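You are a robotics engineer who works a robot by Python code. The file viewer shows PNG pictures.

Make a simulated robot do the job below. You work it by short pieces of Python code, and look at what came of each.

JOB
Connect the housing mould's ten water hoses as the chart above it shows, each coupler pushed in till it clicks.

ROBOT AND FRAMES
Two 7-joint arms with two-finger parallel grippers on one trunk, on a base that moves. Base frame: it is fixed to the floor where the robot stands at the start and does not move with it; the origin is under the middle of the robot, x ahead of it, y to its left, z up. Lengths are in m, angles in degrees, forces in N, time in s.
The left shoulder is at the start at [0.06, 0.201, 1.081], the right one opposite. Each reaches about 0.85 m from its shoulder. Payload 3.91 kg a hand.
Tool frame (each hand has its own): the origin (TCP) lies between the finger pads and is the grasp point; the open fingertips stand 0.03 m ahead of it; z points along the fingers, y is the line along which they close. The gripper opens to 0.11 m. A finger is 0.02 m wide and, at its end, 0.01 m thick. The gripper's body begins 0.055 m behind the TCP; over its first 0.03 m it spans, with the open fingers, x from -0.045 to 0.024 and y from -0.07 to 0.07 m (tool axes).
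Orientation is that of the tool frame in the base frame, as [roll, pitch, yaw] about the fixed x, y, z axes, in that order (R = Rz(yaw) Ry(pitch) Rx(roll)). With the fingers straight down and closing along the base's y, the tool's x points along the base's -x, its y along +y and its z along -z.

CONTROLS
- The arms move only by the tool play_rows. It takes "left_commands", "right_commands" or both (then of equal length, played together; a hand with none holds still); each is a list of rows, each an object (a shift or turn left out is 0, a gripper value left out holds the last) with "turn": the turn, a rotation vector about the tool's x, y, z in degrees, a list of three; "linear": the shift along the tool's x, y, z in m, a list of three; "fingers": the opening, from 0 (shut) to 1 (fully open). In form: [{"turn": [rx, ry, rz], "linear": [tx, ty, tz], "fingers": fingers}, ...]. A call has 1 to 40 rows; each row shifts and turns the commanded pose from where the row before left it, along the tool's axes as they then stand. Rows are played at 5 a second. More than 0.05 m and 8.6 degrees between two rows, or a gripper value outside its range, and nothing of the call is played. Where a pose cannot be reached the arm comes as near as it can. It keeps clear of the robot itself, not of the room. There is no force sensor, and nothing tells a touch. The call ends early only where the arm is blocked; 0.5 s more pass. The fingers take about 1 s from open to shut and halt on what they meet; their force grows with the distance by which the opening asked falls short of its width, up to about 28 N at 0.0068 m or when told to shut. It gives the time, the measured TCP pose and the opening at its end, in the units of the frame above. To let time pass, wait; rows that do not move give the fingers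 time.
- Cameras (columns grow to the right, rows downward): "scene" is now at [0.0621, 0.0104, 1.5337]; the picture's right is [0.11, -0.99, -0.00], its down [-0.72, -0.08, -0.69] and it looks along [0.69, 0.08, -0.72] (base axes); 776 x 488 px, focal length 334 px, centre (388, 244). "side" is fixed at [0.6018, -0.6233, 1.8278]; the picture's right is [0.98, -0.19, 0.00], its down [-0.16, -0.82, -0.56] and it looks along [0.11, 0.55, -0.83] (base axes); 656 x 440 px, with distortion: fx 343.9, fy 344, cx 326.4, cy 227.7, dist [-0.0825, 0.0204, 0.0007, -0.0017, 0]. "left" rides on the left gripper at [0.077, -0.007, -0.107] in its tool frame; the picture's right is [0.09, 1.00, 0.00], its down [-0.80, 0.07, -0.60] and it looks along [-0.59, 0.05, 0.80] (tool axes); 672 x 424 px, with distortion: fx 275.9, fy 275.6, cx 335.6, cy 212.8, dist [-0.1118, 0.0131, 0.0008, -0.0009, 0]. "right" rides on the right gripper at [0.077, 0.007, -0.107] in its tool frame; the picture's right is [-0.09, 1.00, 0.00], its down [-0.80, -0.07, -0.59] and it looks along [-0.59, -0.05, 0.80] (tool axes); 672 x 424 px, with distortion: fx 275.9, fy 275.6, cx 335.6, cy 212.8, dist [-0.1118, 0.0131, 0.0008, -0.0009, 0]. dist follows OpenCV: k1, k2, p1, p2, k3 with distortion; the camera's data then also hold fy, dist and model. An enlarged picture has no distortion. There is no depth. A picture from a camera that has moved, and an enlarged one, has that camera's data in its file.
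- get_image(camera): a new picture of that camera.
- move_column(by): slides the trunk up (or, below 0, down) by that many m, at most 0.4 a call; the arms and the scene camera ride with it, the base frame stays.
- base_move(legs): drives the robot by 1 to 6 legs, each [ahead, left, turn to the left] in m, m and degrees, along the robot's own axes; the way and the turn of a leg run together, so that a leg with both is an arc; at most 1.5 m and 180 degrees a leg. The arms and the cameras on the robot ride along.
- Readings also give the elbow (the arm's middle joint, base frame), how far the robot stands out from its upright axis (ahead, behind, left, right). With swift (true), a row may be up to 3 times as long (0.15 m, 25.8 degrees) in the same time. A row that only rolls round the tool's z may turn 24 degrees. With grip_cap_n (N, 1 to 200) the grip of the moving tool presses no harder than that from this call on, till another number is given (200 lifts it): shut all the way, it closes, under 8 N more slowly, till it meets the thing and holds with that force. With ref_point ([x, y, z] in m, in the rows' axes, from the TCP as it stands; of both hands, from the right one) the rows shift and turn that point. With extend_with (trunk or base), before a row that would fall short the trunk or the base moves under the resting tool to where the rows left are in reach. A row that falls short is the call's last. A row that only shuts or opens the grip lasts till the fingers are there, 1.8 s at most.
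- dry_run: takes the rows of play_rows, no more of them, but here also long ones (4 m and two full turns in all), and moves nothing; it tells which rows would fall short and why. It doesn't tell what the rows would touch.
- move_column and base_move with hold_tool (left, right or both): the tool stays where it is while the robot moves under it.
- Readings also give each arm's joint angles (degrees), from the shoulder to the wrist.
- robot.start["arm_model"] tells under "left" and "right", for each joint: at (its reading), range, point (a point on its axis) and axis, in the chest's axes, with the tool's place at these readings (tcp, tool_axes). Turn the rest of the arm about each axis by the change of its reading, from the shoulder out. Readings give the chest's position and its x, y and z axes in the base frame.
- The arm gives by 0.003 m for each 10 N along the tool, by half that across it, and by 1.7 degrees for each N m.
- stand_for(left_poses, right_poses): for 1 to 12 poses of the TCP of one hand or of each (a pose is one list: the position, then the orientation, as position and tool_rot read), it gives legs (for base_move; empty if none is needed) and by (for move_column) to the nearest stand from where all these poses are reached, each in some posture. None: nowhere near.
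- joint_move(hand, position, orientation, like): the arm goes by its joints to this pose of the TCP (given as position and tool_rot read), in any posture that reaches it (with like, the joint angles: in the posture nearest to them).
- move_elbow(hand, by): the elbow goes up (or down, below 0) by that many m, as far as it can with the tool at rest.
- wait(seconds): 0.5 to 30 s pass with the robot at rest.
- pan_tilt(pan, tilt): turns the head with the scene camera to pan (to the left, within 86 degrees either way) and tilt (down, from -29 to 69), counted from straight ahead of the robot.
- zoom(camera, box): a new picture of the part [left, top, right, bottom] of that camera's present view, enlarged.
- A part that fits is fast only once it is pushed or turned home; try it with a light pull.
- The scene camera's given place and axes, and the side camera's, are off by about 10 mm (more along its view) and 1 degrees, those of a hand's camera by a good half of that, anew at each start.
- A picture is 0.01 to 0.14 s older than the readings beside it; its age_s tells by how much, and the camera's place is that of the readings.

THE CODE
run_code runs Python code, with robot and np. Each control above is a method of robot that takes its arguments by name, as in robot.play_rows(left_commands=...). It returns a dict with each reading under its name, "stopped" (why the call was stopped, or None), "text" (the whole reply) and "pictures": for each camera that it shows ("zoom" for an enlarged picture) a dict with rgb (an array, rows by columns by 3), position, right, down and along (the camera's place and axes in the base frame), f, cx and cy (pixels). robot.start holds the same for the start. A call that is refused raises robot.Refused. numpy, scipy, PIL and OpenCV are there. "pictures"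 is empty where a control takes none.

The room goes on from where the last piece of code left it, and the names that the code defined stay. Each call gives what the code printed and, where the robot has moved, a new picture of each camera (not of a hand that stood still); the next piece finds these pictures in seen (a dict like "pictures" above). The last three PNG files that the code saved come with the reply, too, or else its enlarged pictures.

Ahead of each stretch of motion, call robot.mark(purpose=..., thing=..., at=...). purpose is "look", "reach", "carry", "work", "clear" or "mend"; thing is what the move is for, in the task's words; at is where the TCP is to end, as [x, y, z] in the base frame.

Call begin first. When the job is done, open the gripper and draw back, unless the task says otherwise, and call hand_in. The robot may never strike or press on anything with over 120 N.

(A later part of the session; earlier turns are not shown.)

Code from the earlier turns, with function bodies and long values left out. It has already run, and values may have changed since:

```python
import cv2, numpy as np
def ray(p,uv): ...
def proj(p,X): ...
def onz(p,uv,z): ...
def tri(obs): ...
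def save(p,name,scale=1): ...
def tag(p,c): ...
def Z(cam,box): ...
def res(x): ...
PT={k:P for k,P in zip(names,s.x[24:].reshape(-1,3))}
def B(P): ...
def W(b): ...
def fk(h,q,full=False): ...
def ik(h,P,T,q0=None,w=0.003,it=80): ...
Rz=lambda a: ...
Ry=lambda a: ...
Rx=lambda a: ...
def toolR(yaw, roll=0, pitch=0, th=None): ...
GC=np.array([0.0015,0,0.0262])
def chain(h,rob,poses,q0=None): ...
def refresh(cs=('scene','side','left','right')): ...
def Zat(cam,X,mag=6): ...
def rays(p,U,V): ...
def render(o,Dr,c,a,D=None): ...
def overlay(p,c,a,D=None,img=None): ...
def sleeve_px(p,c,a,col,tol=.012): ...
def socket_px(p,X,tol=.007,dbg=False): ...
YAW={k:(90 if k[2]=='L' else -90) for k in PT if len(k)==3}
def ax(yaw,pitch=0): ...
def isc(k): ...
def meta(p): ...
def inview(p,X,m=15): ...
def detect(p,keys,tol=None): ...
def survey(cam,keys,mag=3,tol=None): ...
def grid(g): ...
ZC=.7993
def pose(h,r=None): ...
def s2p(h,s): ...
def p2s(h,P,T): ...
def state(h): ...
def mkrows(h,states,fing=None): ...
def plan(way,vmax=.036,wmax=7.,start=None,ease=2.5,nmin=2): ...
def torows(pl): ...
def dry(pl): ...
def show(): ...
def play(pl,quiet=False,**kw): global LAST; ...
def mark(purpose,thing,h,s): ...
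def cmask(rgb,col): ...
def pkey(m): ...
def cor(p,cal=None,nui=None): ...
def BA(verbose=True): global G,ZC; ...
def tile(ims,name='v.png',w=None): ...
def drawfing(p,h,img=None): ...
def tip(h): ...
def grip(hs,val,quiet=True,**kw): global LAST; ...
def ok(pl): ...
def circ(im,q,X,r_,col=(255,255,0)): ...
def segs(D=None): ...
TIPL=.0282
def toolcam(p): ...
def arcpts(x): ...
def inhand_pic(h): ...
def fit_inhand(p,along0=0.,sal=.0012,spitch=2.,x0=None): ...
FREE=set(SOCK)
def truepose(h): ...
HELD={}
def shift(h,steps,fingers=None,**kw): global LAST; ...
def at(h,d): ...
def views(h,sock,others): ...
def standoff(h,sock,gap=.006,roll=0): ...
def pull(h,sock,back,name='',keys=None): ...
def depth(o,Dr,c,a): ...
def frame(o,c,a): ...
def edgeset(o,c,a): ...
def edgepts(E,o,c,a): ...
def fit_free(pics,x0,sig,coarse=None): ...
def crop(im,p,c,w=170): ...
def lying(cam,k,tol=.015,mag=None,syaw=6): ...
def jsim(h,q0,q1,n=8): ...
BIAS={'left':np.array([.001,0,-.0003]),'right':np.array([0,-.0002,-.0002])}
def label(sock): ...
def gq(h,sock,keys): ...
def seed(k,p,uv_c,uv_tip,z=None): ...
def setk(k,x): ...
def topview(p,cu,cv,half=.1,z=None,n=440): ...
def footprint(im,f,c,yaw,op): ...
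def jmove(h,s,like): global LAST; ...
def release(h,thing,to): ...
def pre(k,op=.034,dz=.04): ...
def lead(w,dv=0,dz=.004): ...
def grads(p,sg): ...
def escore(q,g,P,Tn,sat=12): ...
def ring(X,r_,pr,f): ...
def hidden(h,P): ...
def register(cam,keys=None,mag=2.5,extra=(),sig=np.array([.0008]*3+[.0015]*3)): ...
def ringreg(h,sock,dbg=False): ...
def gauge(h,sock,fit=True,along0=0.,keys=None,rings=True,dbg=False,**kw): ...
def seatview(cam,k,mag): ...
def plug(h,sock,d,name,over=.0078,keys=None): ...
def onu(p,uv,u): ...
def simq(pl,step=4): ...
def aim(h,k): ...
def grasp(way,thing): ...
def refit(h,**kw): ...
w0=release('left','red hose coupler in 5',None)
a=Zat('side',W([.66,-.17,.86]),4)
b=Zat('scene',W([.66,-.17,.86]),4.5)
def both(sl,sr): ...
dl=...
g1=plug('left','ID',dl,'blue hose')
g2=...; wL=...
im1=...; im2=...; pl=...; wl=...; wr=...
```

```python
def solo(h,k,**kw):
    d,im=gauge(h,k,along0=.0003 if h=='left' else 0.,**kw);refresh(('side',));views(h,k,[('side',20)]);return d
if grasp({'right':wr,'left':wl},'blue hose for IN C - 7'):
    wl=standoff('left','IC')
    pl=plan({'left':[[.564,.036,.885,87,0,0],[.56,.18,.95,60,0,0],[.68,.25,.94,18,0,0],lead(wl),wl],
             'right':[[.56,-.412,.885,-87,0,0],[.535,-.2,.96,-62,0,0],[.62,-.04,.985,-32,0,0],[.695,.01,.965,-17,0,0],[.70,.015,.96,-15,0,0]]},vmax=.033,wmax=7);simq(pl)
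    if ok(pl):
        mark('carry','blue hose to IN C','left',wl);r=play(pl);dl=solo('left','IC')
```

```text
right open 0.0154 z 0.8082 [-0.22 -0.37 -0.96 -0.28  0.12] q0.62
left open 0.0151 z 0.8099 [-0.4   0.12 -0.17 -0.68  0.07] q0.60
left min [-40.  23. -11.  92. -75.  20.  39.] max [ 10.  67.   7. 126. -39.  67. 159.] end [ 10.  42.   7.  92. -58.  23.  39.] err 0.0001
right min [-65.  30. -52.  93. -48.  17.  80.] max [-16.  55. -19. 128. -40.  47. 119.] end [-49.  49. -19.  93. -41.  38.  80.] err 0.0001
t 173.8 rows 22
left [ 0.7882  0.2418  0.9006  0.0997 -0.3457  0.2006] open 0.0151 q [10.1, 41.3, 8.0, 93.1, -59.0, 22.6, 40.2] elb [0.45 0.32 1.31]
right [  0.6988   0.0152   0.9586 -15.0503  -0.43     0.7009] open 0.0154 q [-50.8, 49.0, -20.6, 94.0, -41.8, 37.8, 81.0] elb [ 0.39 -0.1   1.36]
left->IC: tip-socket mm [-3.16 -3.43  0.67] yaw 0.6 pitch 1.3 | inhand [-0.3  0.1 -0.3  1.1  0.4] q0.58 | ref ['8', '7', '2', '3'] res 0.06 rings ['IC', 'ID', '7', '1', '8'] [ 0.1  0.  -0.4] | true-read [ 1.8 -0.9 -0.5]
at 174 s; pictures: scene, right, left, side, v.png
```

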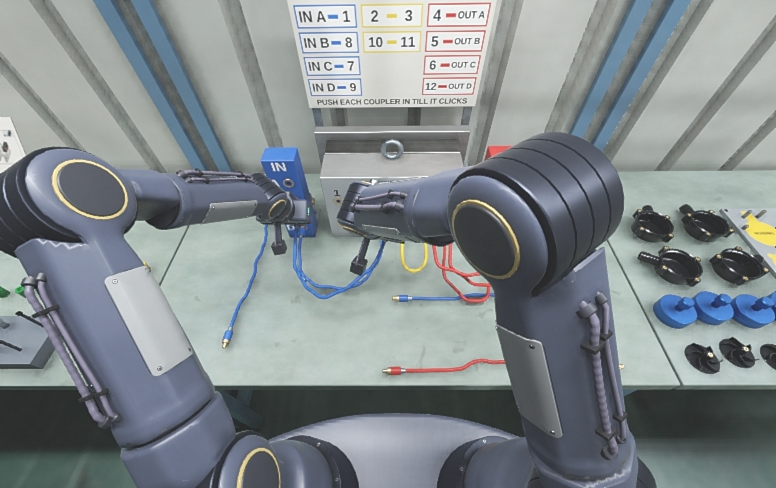

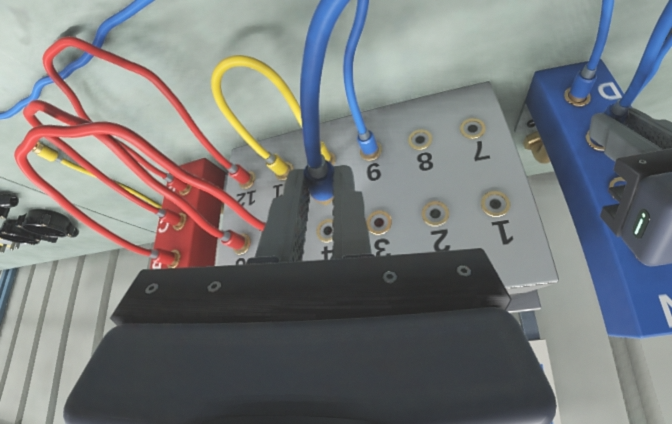

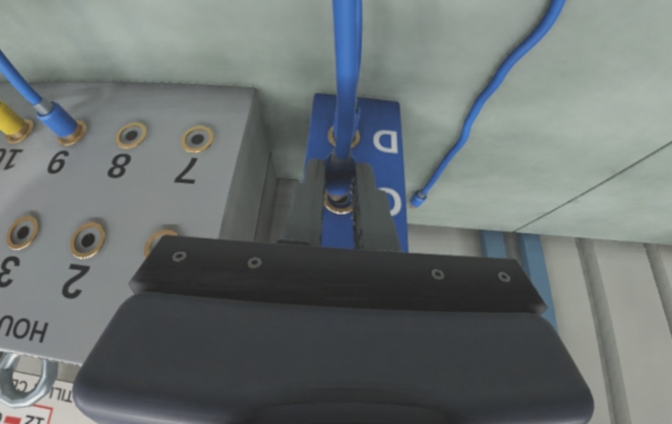

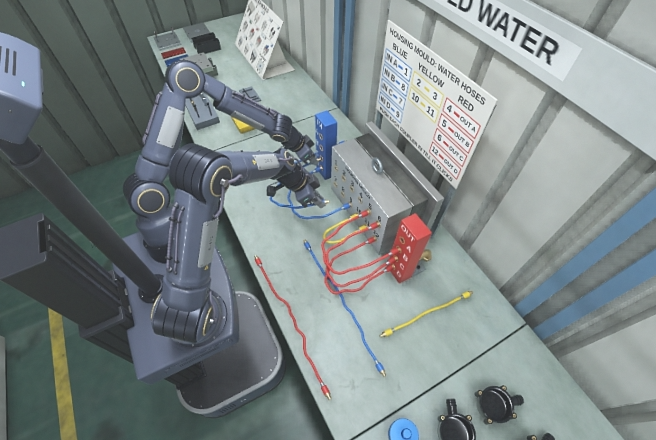

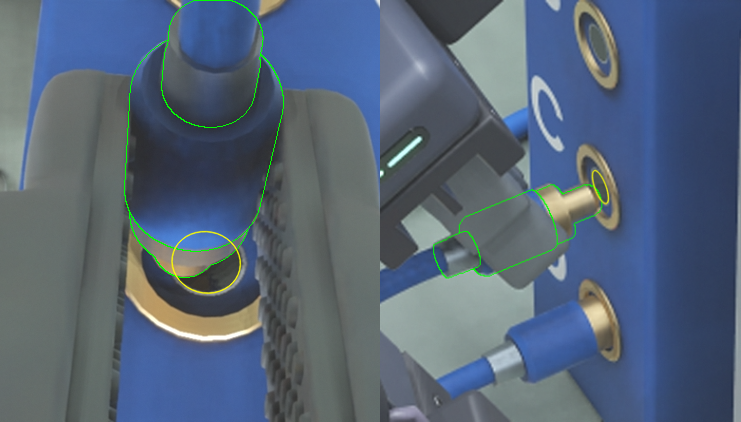

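```python
def seat(h,k,d,name,**kw):
    e=d-BIAS[h]
    if np.abs(e[1:]).max()>.0023:
        m=np.array([min(0,-e[0]-.003) if e[0]>-.003 else 0,-e[1],-e[2]]);robot.mark(purpose='carry',thing=f'{name} coupler to {label(k)}',at=at(h,m));shift(h,[m/2]*2)
        d,_=gauge(h,k,along0=HELD[h][2][0]*.5,**kw)
    return plug(h,k,d,name)
if seat('left','IC',dl,'blue hose'):
    refit('right');wr=standoff('right','7');w0=release('left','blue hose coupler in IN C',None)
    pl=plan({'right':[None,[.735,.10,.925,-6,0,0],lead(wr),wr],'left':[w0,[.71,.32,1.0,22,0,0,.034],[.655,.375,1.0,42,0,0,.034],[.65,.38,1.0,45,0,0,.034]]},vmax=.03);simq(pl)
    if ok(pl):
        mark('carry','blue hose coupler to 7','right',wr);r=play(pl);dr=solo('right','7')
```

```text
left->IC: tip-socket mm [-3.46 -0.02  0.63] yaw 0.4 pitch 2.6 | inhand [-0.6  0.1 -0.4  2.4  0.3] q0.58 | ref ['8', '7', '2', '3'] res 0.12 rings ['IC', 'ID', '7', '1', '8'] [-0.  -0.  -0.4] | true-read [ 1.3 -1.3 -0.8]
pushed [10.5  0.3  0. ] dpitch -0.8
pulled [10.4  0.3  0.1] dpitch 0.4, slip [-0.9 -0.1  0.8] LATCHED t 177.1
right inhand [ 0.06 -0.39 -1.08 -0.23 -0.42] q0.59
right min [-50.  50. -21.  60. -42.  37.  64.] max [-40.  76. -10.  93. -40.  40.  81.] end [-40.  76. -10.  60. -40.  38.  64.] err 0.0000
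left min [  7.  16.  -2.  90. -60.  24.  35.] max [ 12.  44.  12. 109. -53.  40.  75.] end [  7.  16.  -2. 109. -60.  40.  75.] err 0.0001
t 180.8 rows 12
left [ 0.6521  0.3828  1.0018 44.9497  0.0866  0.    ] open 0.0342 q [6.3, 15.0, -3.5, 109.2, -59.4, 39.7, 73.7] elb [0.32 0.32 1.38]
right [ 0.7876  0.1354  0.8621  0.1497  0.0871 -0.6   ] open 0.0154 q [-40.2, 74.6, -10.0, 61.0, -39.0, 38.2, 63.0] elb [ 0.47 -0.04  1.24]
right->7: tip-socket mm [-5.76 -1.16  1.51] yaw -0.5 pitch -0.8 | inhand [ 0.1 -0.4 -1.1 -0.2 -0.6] q0.59 | ref ['8'] res 0.03 rings ['7', '8', '9', 'ID', 'IC'] [-0.6  0.2 -0.1] | true-read [-0.2 -1.5  0.9]
at 181 s; pictures: scene, right, left, side, v.png
```

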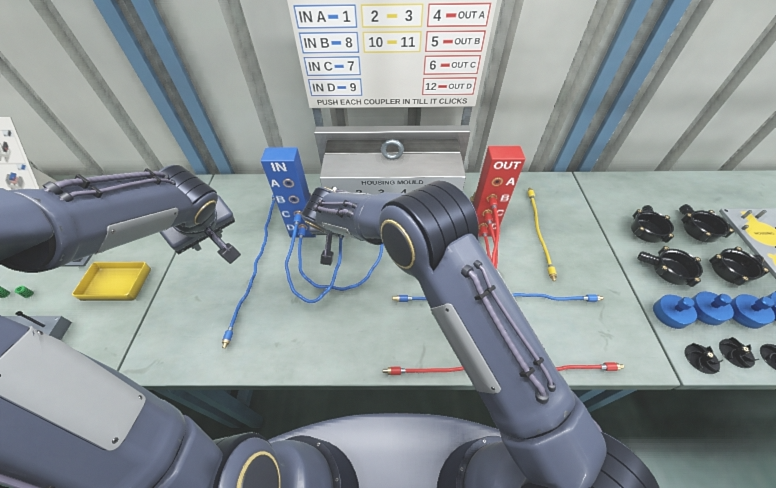

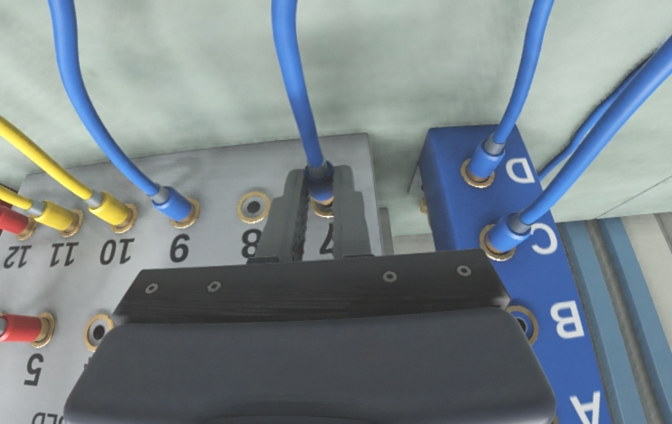

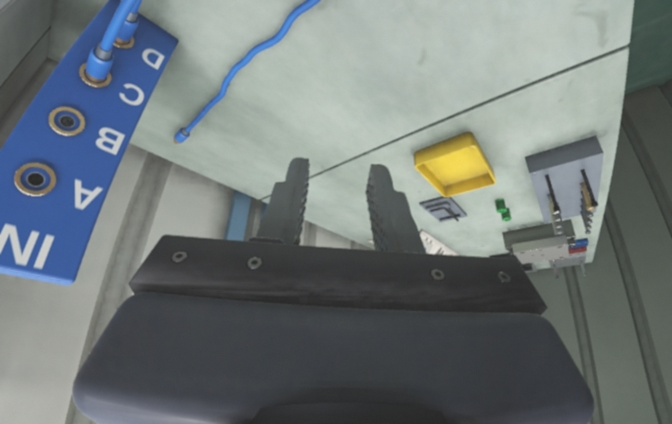

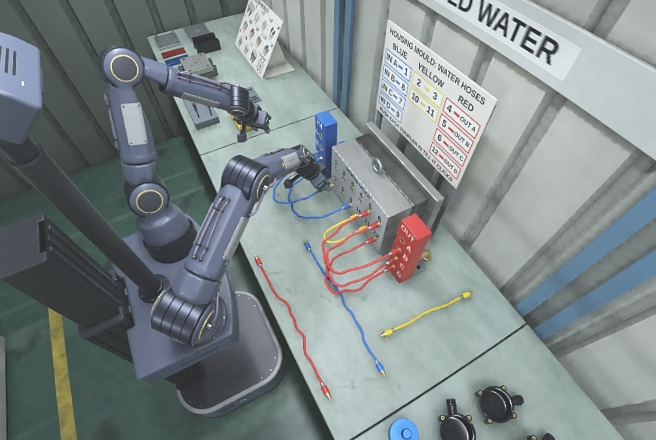

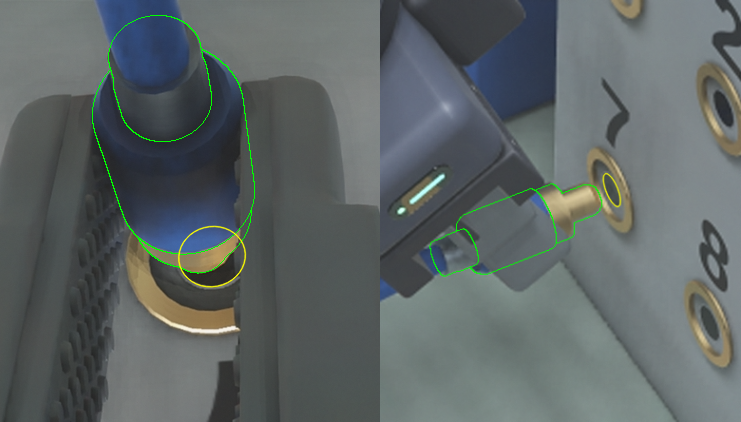

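```python
def gq(h,sock,keys):
    import io,contextlib
    with contextlib.redirect_stdout(io.StringIO()):
        refresh((h,));register(h,[k for k in FREE if k!=sock]);ringreg(h,sock)
    c,a,x=HELD[h];P,T=truepose(h);return B(P+T@(c+a*TIPL))-B(PT[sock])-BIAS[h]
if seat('right','7',dr,'blue hose'):
    w0=release('right','blue hose coupler in 7',None);wr=pre('B4R')
    pl=plan({'right':[w0,[.675,.03,1.0,-15,0,0,.034],[.615,-.27,1.02,-60,0,0],[.622,-.465,.905,-86,0,0],wr]},vmax=.038,wmax=7.5);simq(pl)
    if ok(pl):
        mark('reach','blue hose for IN B - 8','right',wr);r=play(pl);wr,im2=aim('right','B4R');refresh()
        a=Zat('side',W([.68,-.15,.88]),4.5);b=Zat('scene',W([.68,-.15,.88]),4.5);tile([a['rgb'],b['rgb'][22:466]])
```

```text
pushed [12.8 -0.2 -1. ] dpitch -0.7
pulled [12.8 -0.2 -0.9] dpitch 0.5, slip [ 0.3 -0.  -0.3] LATCHED t 183.4
right min [-54.  22. -45.  56. -46.  28.  61.] max [ -8.  77.  -8. 113. -35.  51. 100.] end [ -8.  49. -43.  97. -35.  28. 100.] err 0.0001
t 190.0 rows 25
left [ 0.6518  0.38    1.0016 44.6997  0.1736 -0.1998] open 0.0342 q [6.4, 15.1, -3.5, 109.1, -59.4, 39.6, 73.6] elb [0.32 0.32 1.39]
right [  0.6217  -0.4813   0.8499 -90.2003  -0.3461   0.1006] open 0.0331 q [-7.8, 48.3, -43.4, 98.0, -35.2, 28.4, 100.2] elb [ 0.48 -0.25  1.31]
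B4R right found [  0.6218  -0.4795   0.81   -90.1404  -0.2818] q0.58 moved mm [-1.4  1.3]
right B4R refs [] true-read [1.5 0.8 2.1]
at 190 s; pictures: scene, right, side, v.png
```

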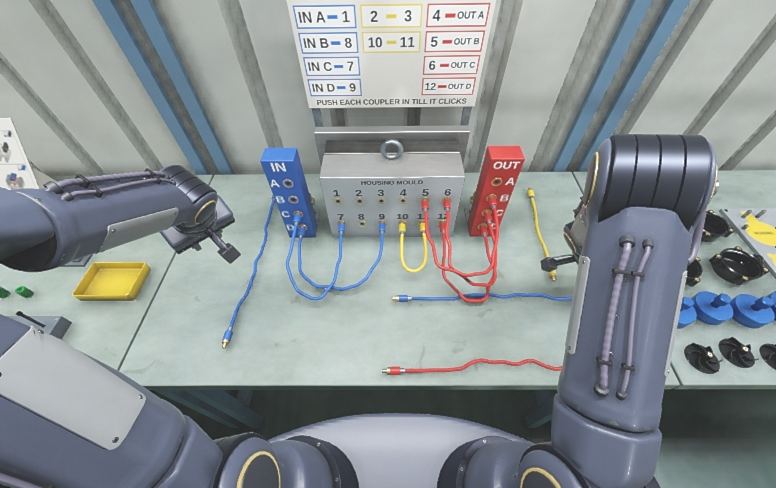

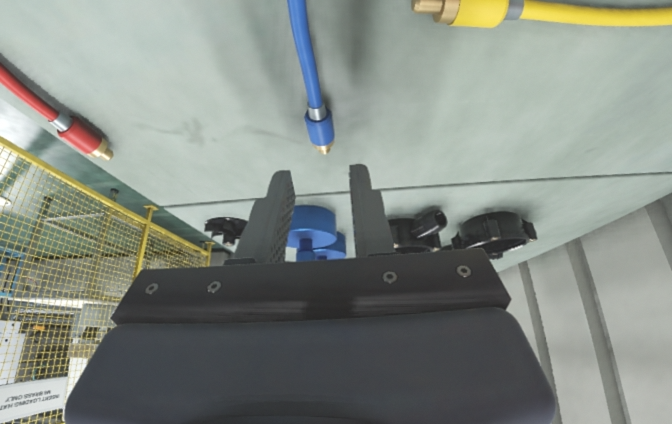

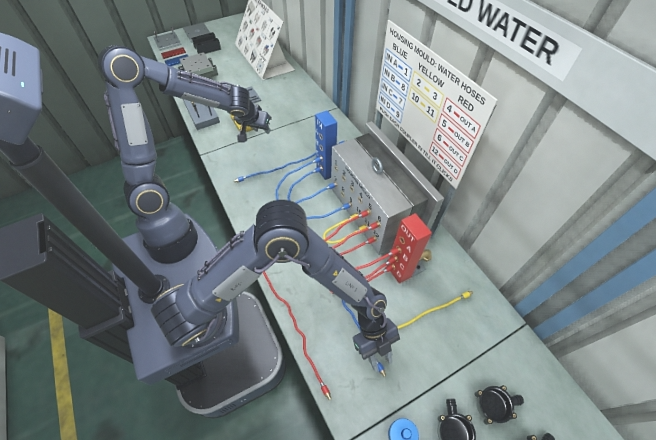

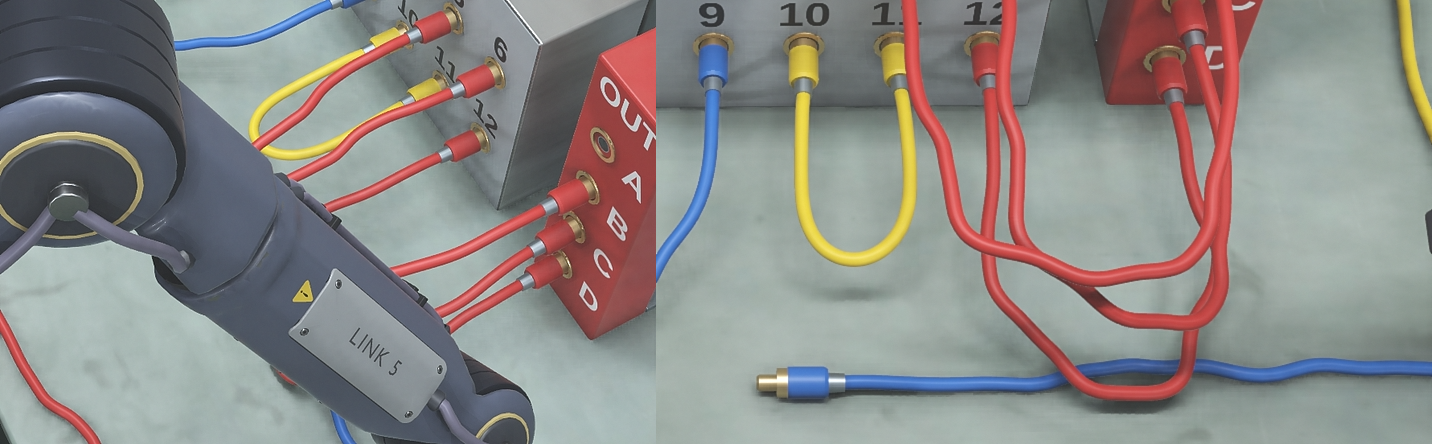

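```python
a0=Zat('side',W([.66,-.17,.86]),4)
def densify(P,n=12):P=np.array(P,float);return np.vstack([np.linspace(p,q,n,endpoint=False) for p,q in zip(P,P[1:])]+[P[-1:]])
def curve3(pa,A,pb,Bp):
    out=[];Bd=densify(Bp);qa,qb=cor(pa),cor(pb)
    for u in densify(A,3):
        c=[tri([(qa,u),(qb,v)]) for v in Bd];X,e=min(c,key=lambda t:t[1][0]);out.append(np.r_[B(X),e[0]])
    return np.array(out)
cv_=lambda L:[((x-680)*1.306,y*1.306) for x,y in L]
L5=curve3(a0,cv_([(940,42),(905,75),(885,105),(890,150),(915,180),(945,186)]),b,[(256,130),(285,175),(296,230),(320,264),(380,280),(430,299),(500,292),(545,265)])
L6=curve3(a0,cv_([(965,62),(930,95),(900,125),(898,165),(908,205),(945,222)]),b,[(350,140),(360,200),(362,255),(385,285),(430,310),(480,340),(530,345),(565,320)])
print(L5[::2].round(3));print(L6[::2].round(3))
def gripdist(s,pts):
    T=toolR(s[3],s[4],s[5]);P=np.array(s[:3])-T@GC;X=(pts-P)@T
    def box(X,lo,hi):return np.linalg.norm(np.maximum(np.maximum(np.array(lo)-X,X-np.array(hi)),0),axis=1)
    body=box(X,[-.024,-.066,-.11],[.024,.066,-.055]);mot=box(X,[-.045,-.02,-.11],[0,.02,-.055])
    cone=np.hypot(np.maximum(np.hypot(X[:,0],X[:,1])-.044,0),np.maximum(np.maximum(X[:,2]+.105,-.24-X[:,2]),0))
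    cam=np.maximum(np.linalg.norm(X-[.087,0,-.12],axis=1)-.028,0);stalk=box(X,[.03,-.015,-.14],[.09,.015,-.11])
    return {k:round(float(v.min())-.004,3) for k,v in dict(body=body,mot=mot,cone=cone,cam=cam,stalk=stalk).items()}
LP=np.vstack([L5[:,:3],L6[:,:3]])
for yw,rl,pt in ((90,0,0),(75,0,0),(70,0,0),(75,-8,0),(72,-8,0),(80,-10,0)):
    print(yw,rl,pt,[min(gripdist([.623,-.026,z,yw,rl,pt],LP).values()) for z in (.81,.83,.85,.87)],gripdist([.623,-.026,.81,yw,rl,pt],LP),(np.array([.623,-.026,.81])+toolR(yw,rl,pt)@[0,0,-.23]).round(3))
```

```text
[[ 0.72  -0.078  0.929  0.002]
 [ 0.686 -0.091  0.932  0.   ]
 [ 0.662 -0.096  0.918  0.   ]
 [ 0.638 -0.113  0.921  0.   ]
 [ 0.624 -0.145  0.922  0.   ]
 [ 0.619 -0.176  0.925  0.   ]
 [ 0.628 -0.195  0.91   0.002]
 [ 0.652 -0.194  0.874  0.   ]]
[[ 0.719 -0.122  0.936  0.012]
 [ 0.696 -0.126  0.936  0.   ]
 [ 0.67  -0.129  0.921  0.   ]
 [ 0.644 -0.134  0.909  0.   ]
 [ 0.63  -0.156  0.9    0.   ]
 [ 0.621 -0.179  0.889  0.   ]
 [ 0.609 -0.214  0.904  0.   ]
 [ 0.639 -0.214  0.847  0.   ]]
90 0 0 [-0.004, -0.004, -0.004, -0.003] {'body': -0.004, 'mot': 0.013, 'cone': -0.004, 'cam': -0.004, 'stalk': -0.004} [ 0.623 -0.141  1.009]
75 0 0 [-0.004, -0.004, -0.004, 0.002] {'body': -0.004, 'mot': 0.019, 'cone': -0.004, 'cam': 0.006, 'stalk': 0.011} [ 0.593 -0.137  1.009]
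70 0 0 [-0.004, -0.004, -0.004, 0.006] {'body': -0.004, 'mot': 0.023, 'cone': -0.003, 'cam': 0.019, 'stalk': 0.022} [ 0.584 -0.134  1.009]
75 -8 0 [-0.004, -0.004, -0.003, 0.011] {'body': -0.004, 'mot': 0.033, 'cone': 0.007, 'cam': 0.018, 'stalk': 0.027} [ 0.566 -0.13   1.007]
72 -8 0 [-0.004, -0.004, -0.0, 0.014] {'body': -0.004, 'mot': 0.036, 'cone': 0.011, 'cam': 0.025, 'stalk': 0.033} [ 0.561 -0.127  1.007]
80 -10 0 [-0.004, -0.004, -0.001, 0.011] {'body': -0.004, 'mot': 0.032, 'cone': 0.005, 'cam': 0.008, 'stalk': 0.019} [ 0.569 -0.133  1.006]
at 190 s; pictures: 843_zoom.png
```

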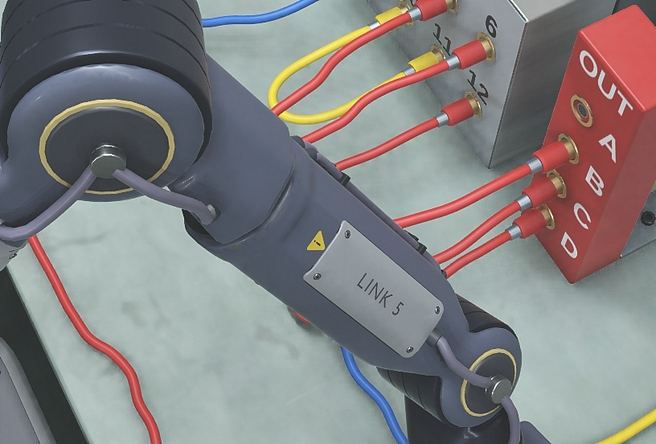

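```python
if grasp({'right':wr},'blue hose for IN B - 8'):
    w=[.535,-.365,.822,-86,0,0]
    pl=plan({'right':[[.60,-.46,.817,-89,0,0],w]},vmax=.022);simq(pl)
    if ok(pl):
        mark('carry','blue hose for IN B - 8','right',w);r=play(pl);refresh();b=Zat('scene',W([.6,.0,.81]),4);a=Zat('side',W([.6,.0,.81]),4);tile([b['rgb'][:444],a['rgb']])
```

```text
right open 0.0154 z 0.8100 [ 0.3  -0.26 -0.81 -0.74 -0.37] q0.56
right min [-32.  54. -55.  97. -37.  10. 104.] max [ -6.  58. -44. 123. -34.  23. 118.] end [-32.  58. -55. 123. -35.  10. 118.] err 0.0000
t 194.6 rows 10
left [ 0.6519  0.3805  1.0014 44.6997  0.1734 -0.0998] open 0.0342 q [6.4, 15.1, -3.5, 109.0, -59.4, 39.6, 73.6] elb [0.32 0.32 1.39]
right [  0.5351  -0.3649   0.8231 -85.9503   0.0866   0.    ] open 0.0154 q [-33.0, 58.1, -55.7, 123.9, -32.9, 9.7, 115.6] elb [ 0.47 -0.12  1.3 ]
at 195 s; pictures: scene, right, side, v.png
```

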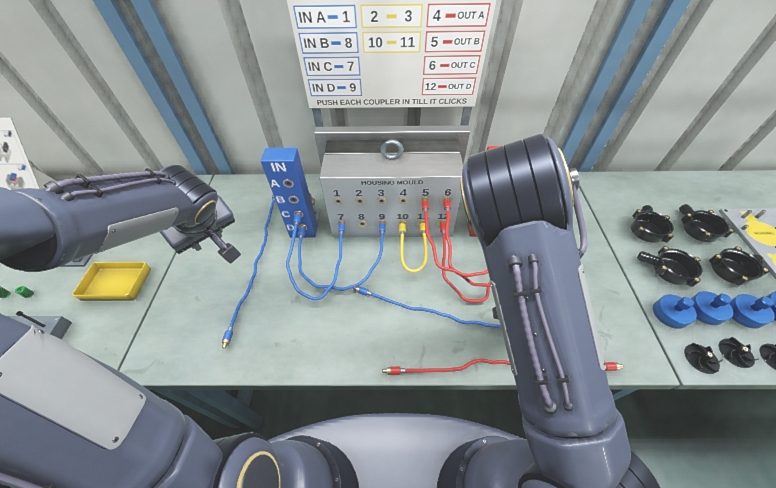

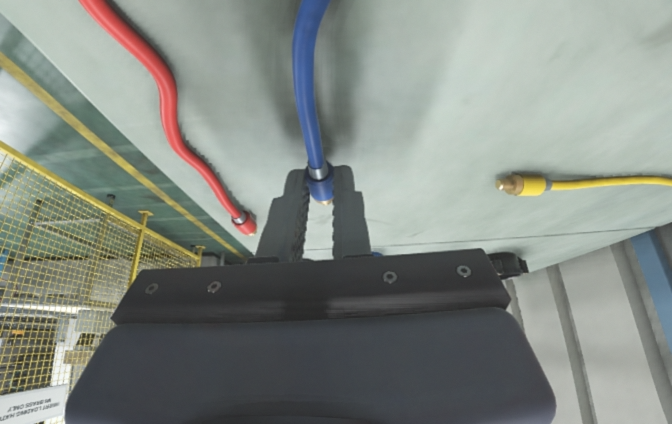

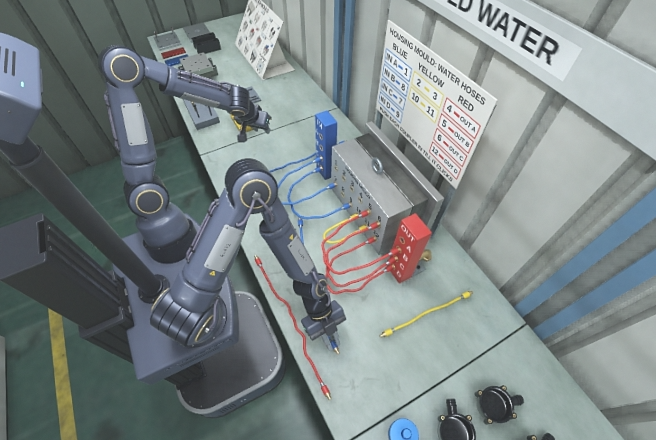

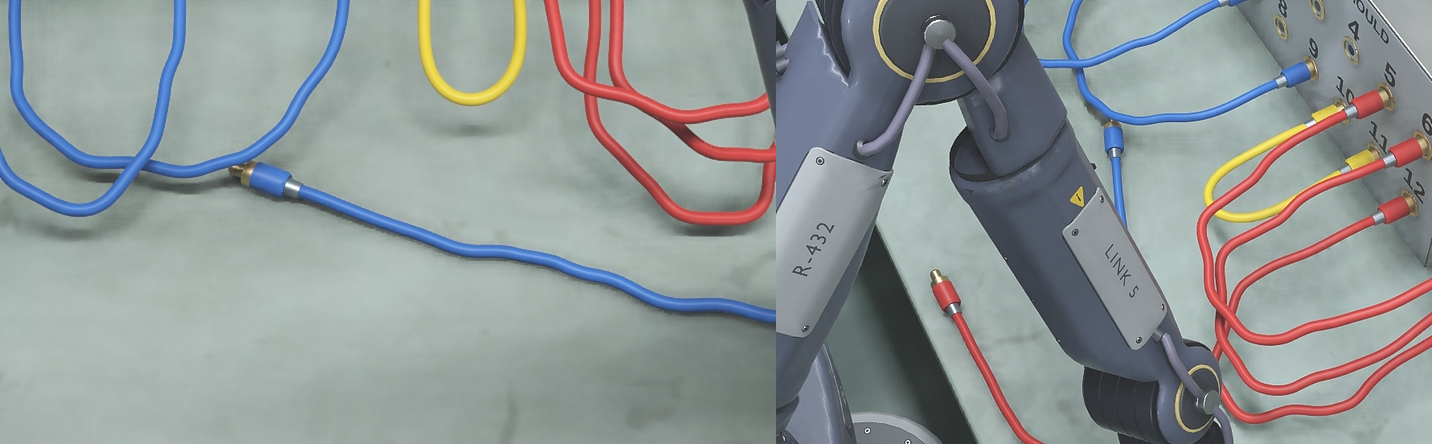

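```python
seed('B4L',b,(270,180),(230,169));x,im1=lying('scene','B4L');setk('B4L',x);x,im2=lying('side','B4L',mag=12);setk('B4L',x)
L9=curve3(a,[(300,85),(312,107),(340,120),(390,118),(440,111)],b,[(100,160),(140,166),(190,172),(230,161),(270,138),(298,108),(330,65)]);print(L9.round(3))
im,f=topview(b,.65,.07,.06);footprint(im,f,B(PT['B4L']),YAW['B4L'],.026)
for p_ in L9:cv2.circle(im,f(p_),14,(0,255,0),1)
tile([im1,im2,im])
```

```text
B4L [0.6441 0.0731 0.81  ] 72.62041384185368
B4L scene found [ 0.6436  0.0724  0.81   67.9334 -0.2721] q0.55 moved mm [-0.5 -0.7]
B4L side found [ 0.6437  0.0726  0.81   68.0932 -0.1223] q0.59 moved mm [0.1 0.2]
[[0.607 0.048 0.945 0.   ]
 [0.613 0.059 0.919 0.   ]
 [0.628 0.092 0.861 0.   ]
 [0.632 0.092 0.85  0.002]
 [0.641 0.094 0.835 0.002]
 [0.65  0.096 0.82  0.002]
 [0.659 0.099 0.804 0.002]
 [0.685 0.124 0.754 0.   ]
 [0.673 0.055 0.848 0.   ]
 [0.744 0.175 0.655 0.   ]
 [0.779 0.204 0.601 0.   ]
 [0.815 0.234 0.546 0.   ]
 [0.85  0.259 0.495 0.002]]
at 195 s; pictures: v.png
```

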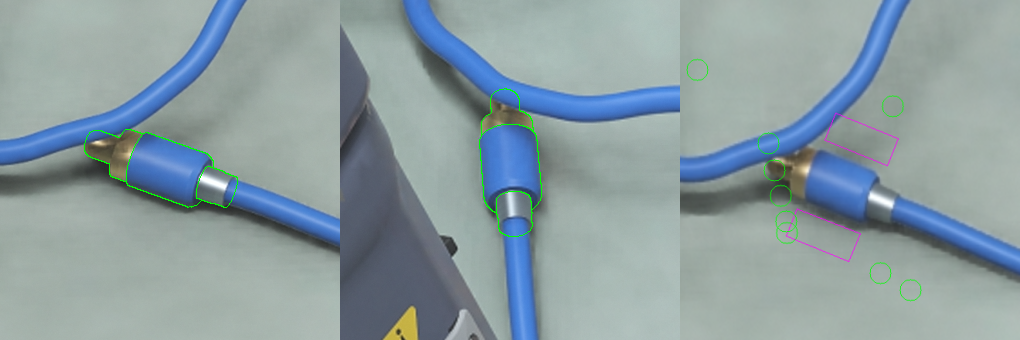

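```python
sr=state('right');wr=sr+[-.008,-.024,0,0,0,0];wl=np.array([.636,.049,ZC+.045,70,0,0,.03])
pl=plan({'left':[[.63,.17,.97,60,0,0,.032],[.632,.055,.89,69,0,0,.03],wl],'right':[wr,wr,wr]},vmax=.034);simq(pl)
if ok(pl):
    mark('reach','blue hose for IN B - 8','left',wl);r=play(pl);refresh();register('left')
    PT['B4L']=W([.636,.049,ZC]);x,im1=lying('left','B4L',tol=.03);setk('B4L',x);tile([im1,Zat('left',PT['B4L'],2),Zat('side',PT['B4L'],10)])
```

```text
left min [-30.  16.  -3.  92. -64.  40.  74.] max [  6.  61.   5. 113. -56.  67. 143.] end [-29.  61.   3.  92. -57.  64. 143.] err 0.0000
right min [-33.  58. -57. 123. -35.   7. 114.] max [-30.  58. -55. 124. -33.  10. 116.] end [-30.  58. -57. 124. -35.   7. 114.] err 0.0001
t 198.8 rows 15
left [ 0.6361  0.0501  0.8548 70.0997 -0.1732  0.0002] open 0.03 q [-29.0, 60.1, 4.2, 93.3, -57.9, 64.0, 144.3] elb [0.48 0.12 1.29]
right [  0.5272  -0.3896   0.8228 -85.9503   0.0866   0.    ] open 0.0154 q [-30.0, 57.6, -57.8, 124.6, -34.4, 6.4, 113.5] elb [ 0.48 -0.14  1.3 ]
B4L left found [ 0.6315  0.0489  0.81   68.5745 -0.3827] q0.49 moved mm [-4.5 -0.1]
at 199 s; pictures: scene, right, left, side, v.png
```

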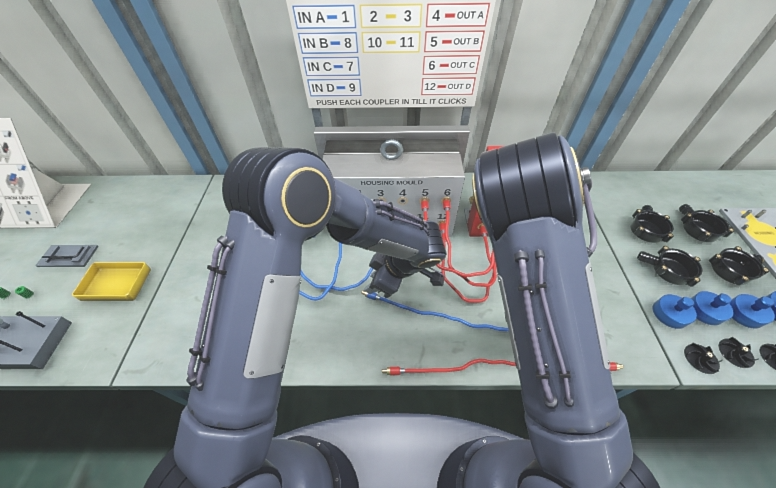

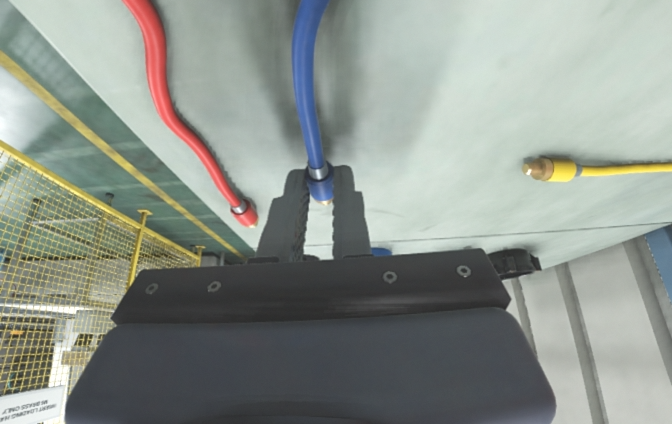

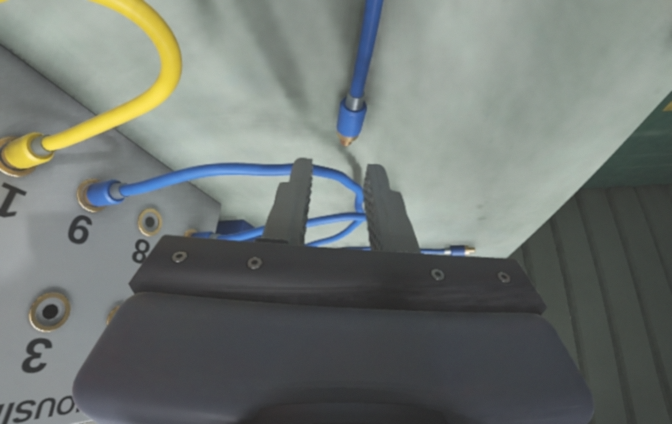

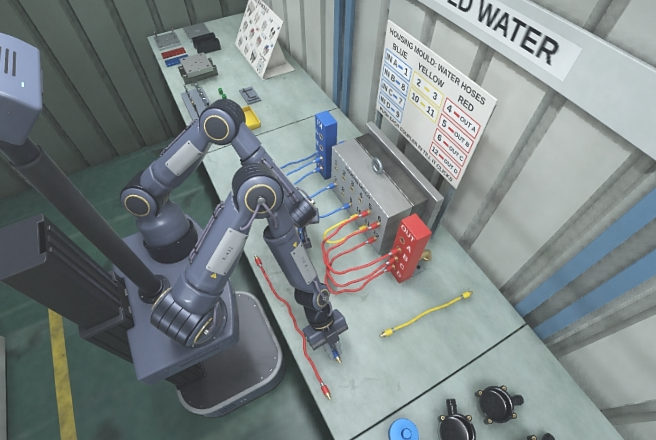

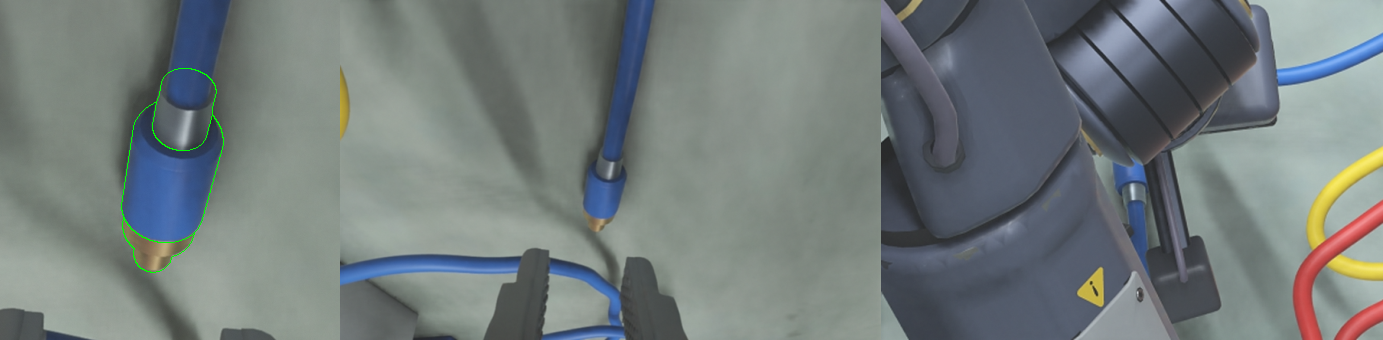

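```python
wl,_=aim('left','B4L')
if grasp({'left':wl},'blue hose for IN B - 8'):
    refit('right');wl=standoff('left','IB');wr=standoff('right','8')
    pl=plan({'left':[[.62,.05,.89,69,0,0],[.59,.19,.975,52,0,0],[.68,.25,.995,17,0,0],lead(wl,dz=.006),wl],
             'right':[[.52,-.365,.89,-84,0,0],[.535,-.17,.965,-58,0,0],[.665,.05,.975,-17,0,0],lead(wr,dz=.015),wr]},vmax=.033,wmax=7);simq(pl)
    if ok(pl):
        mark('carry','blue hose to IN B and 8','left',wl);r=play(pl);dl,dr=both('IB','8')
```

```text
B4L left found [ 0.6315  0.0489  0.81   68.4592 -0.2967] q0.48 moved mm [-0. -0.]
left B4L refs ['8', '3'] true-read [ 1.5 -1.7 -0.9]
left open 0.015 z 0.8103 [-0.09 -0.    0.76 -0.66 -0.07] q0.62
right inhand [ 1.02 -0.36 -1.19 -0.54 -0.41] q0.62
left min [-30.  17.   3.  91. -68.  29.  33.] max [ 12.  66.  14. 122. -53.  68. 147.] end [ 12.  37.  14.  91. -53.  30.  33.] err 0.0001
right min [-76.  35. -63.  71. -36.   7.  59.] max [-30.  70. -18. 130. -29.  42. 113.] end [-41.  70. -18.  71. -33.  29.  59.] err 0.0001
t 206.9 rows 25
left [ 0.7845  0.2437  0.9551 -0.0503  0.259   0.3003] open 0.015 q [11.4, 35.5, 12.8, 92.9, -53.5, 29.3, 33.9] elb [0.42 0.33 1.32]
right [ 0.7875  0.0817  0.8611 -0.1503  0.4334 -0.0991] open 0.0153 q [-41.0, 69.6, -17.9, 71.9, -33.8, 28.7, 60.0] elb [ 0.47 -0.05  1.27]
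left->IB: tip-socket mm [-6.58 -0.04 -1.21] yaw 0.0 pitch -0.2 | inhand [ 0.6  0.1  0.3 -0.4  0. ] q0.57 | ref ['2', '1'] res 0.04 rings ['IB', 'IC', 'ID', '1', '7'] [ 0.3 -0.1 -0.5] | true-read [ 1.5  0.7 -2.8]
right->8: tip-socket mm [-5.8  -0.67  1.64] yaw -0.8 pitch 1.9 | inhand [ 0.7 -0.3 -0.8  2.  -0.7] q0.57 | ref ['IB'] res 0.01 rings ['8', '7', '9', '10', '11'] [-0.5 -0.4 -0.3] | true-read [ 0.4 -1.   0.3]
at 207 s; pictures: scene, right, left, side, v.png
```

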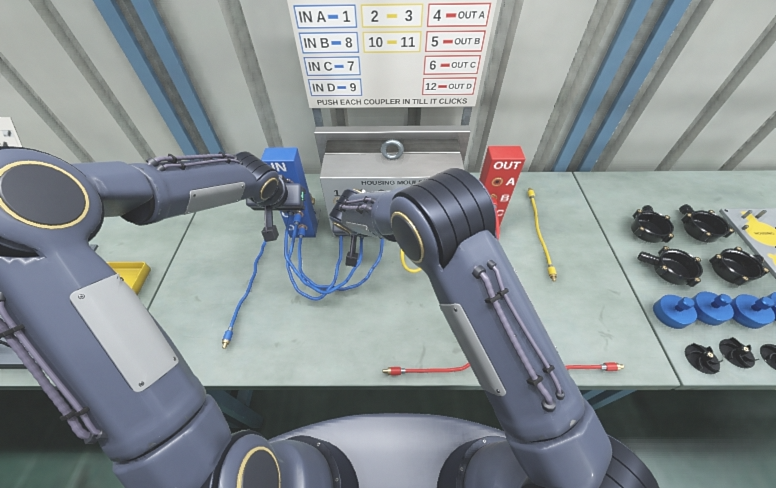

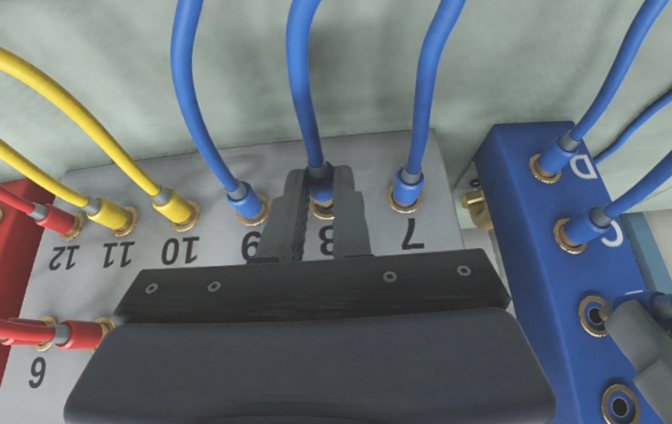

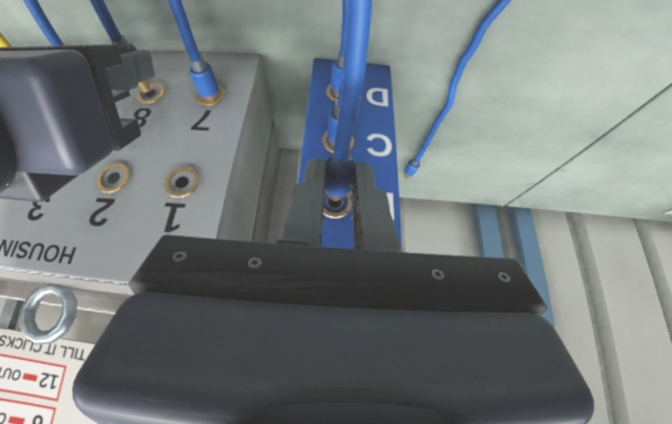

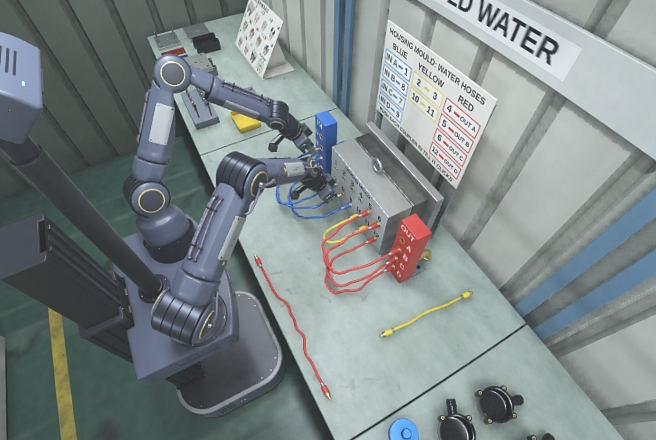

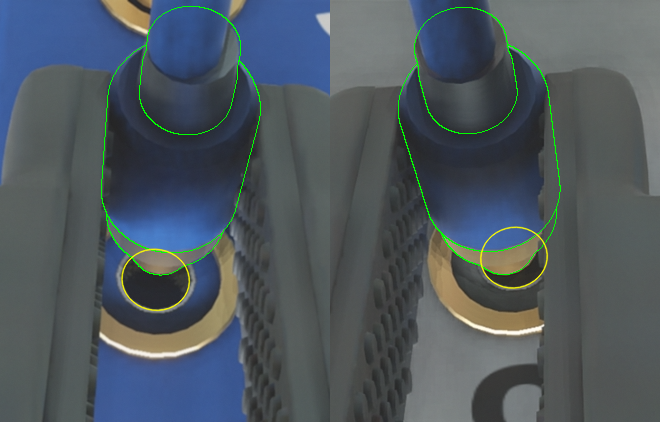

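```python
g1=seat('left','IB',dl,'blue hose');g2=False
if g1:
    wL=release('left','blue hose coupler in IN B',None)
    dr,_=gauge('right','8');g2=seat('right','8',dr,'blue hose')
if g2:
    wR=release('right','blue hose coupler in 8',None);refresh()
    for k,cam in (('R4L','side'),('R4R','side')):x,_=lying(cam,k);setk(k,x)
    wl,wr=pre('R4L'),pre('R4R')
    pl=plan({'left':[wL,[.68,.235,1.02,15,0,0,.034],[.53,.12,.95,58,0,0],[.455,.005,.885,86,0,0],wl],
             'right':[wR,[.665,.02,1.02,-18,0,0,.034],[.53,-.29,1.0,-62,0,0],[.462,-.447,.895,-85,0,0],wr]},vmax=.038,wmax=7.5);simq(pl);print(ok(pl))
```

```text
pushed [10.8  0.2 -0.5] dpitch -1.2
pulled [10.5  0.3 -0.3] dpitch -0.1, slip [-1.  -0.1  0.5] LATCHED t 209.5
right->8: tip-socket mm [-5.55 -0.96  1.92] yaw -0.8 pitch 1.8 | inhand [ 0.8 -0.3 -0.9  1.9 -0.6] q0.57 | ref [] res 0.00 rings ['8', '7', '9', '10', '11'] [-0.7 -0.3  0.3] | true-read [-0.6 -0.2  0.1]
pushed [10.7  0.1  0.1] dpitch -1.1
pulled [11.5  0.   0.1] dpitch 0.2, slip [ 1.3 -0.4 -0.7] LATCHED t 212.8
R4L side found [ 0.4503 -0.0047  0.81   91.1153 -0.0609] q0.68 moved mm [ 0.  -0.1]
R4R side found [  0.4589  -0.4596   0.81   -88.7092   0.0574] q0.59 moved mm [-0.  0.]
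left min [-52.  15.  -0.  88. -67.  31.  29.] max [ 12.  60.  16. 125. -32.  69. 171.] end [-52.  60.  -0. 107. -32.  61. 171.] err 0.0001
right min [-69.  11. -71.  67. -65.  -4.  57.] max [-24.  72. -16. 135. -32.  47. 129.] end [-24.  52. -70. 131. -63.  -4. 129.] err 0.0001
True
at 214 s; pictures: scene, right, left, side, v.png
```

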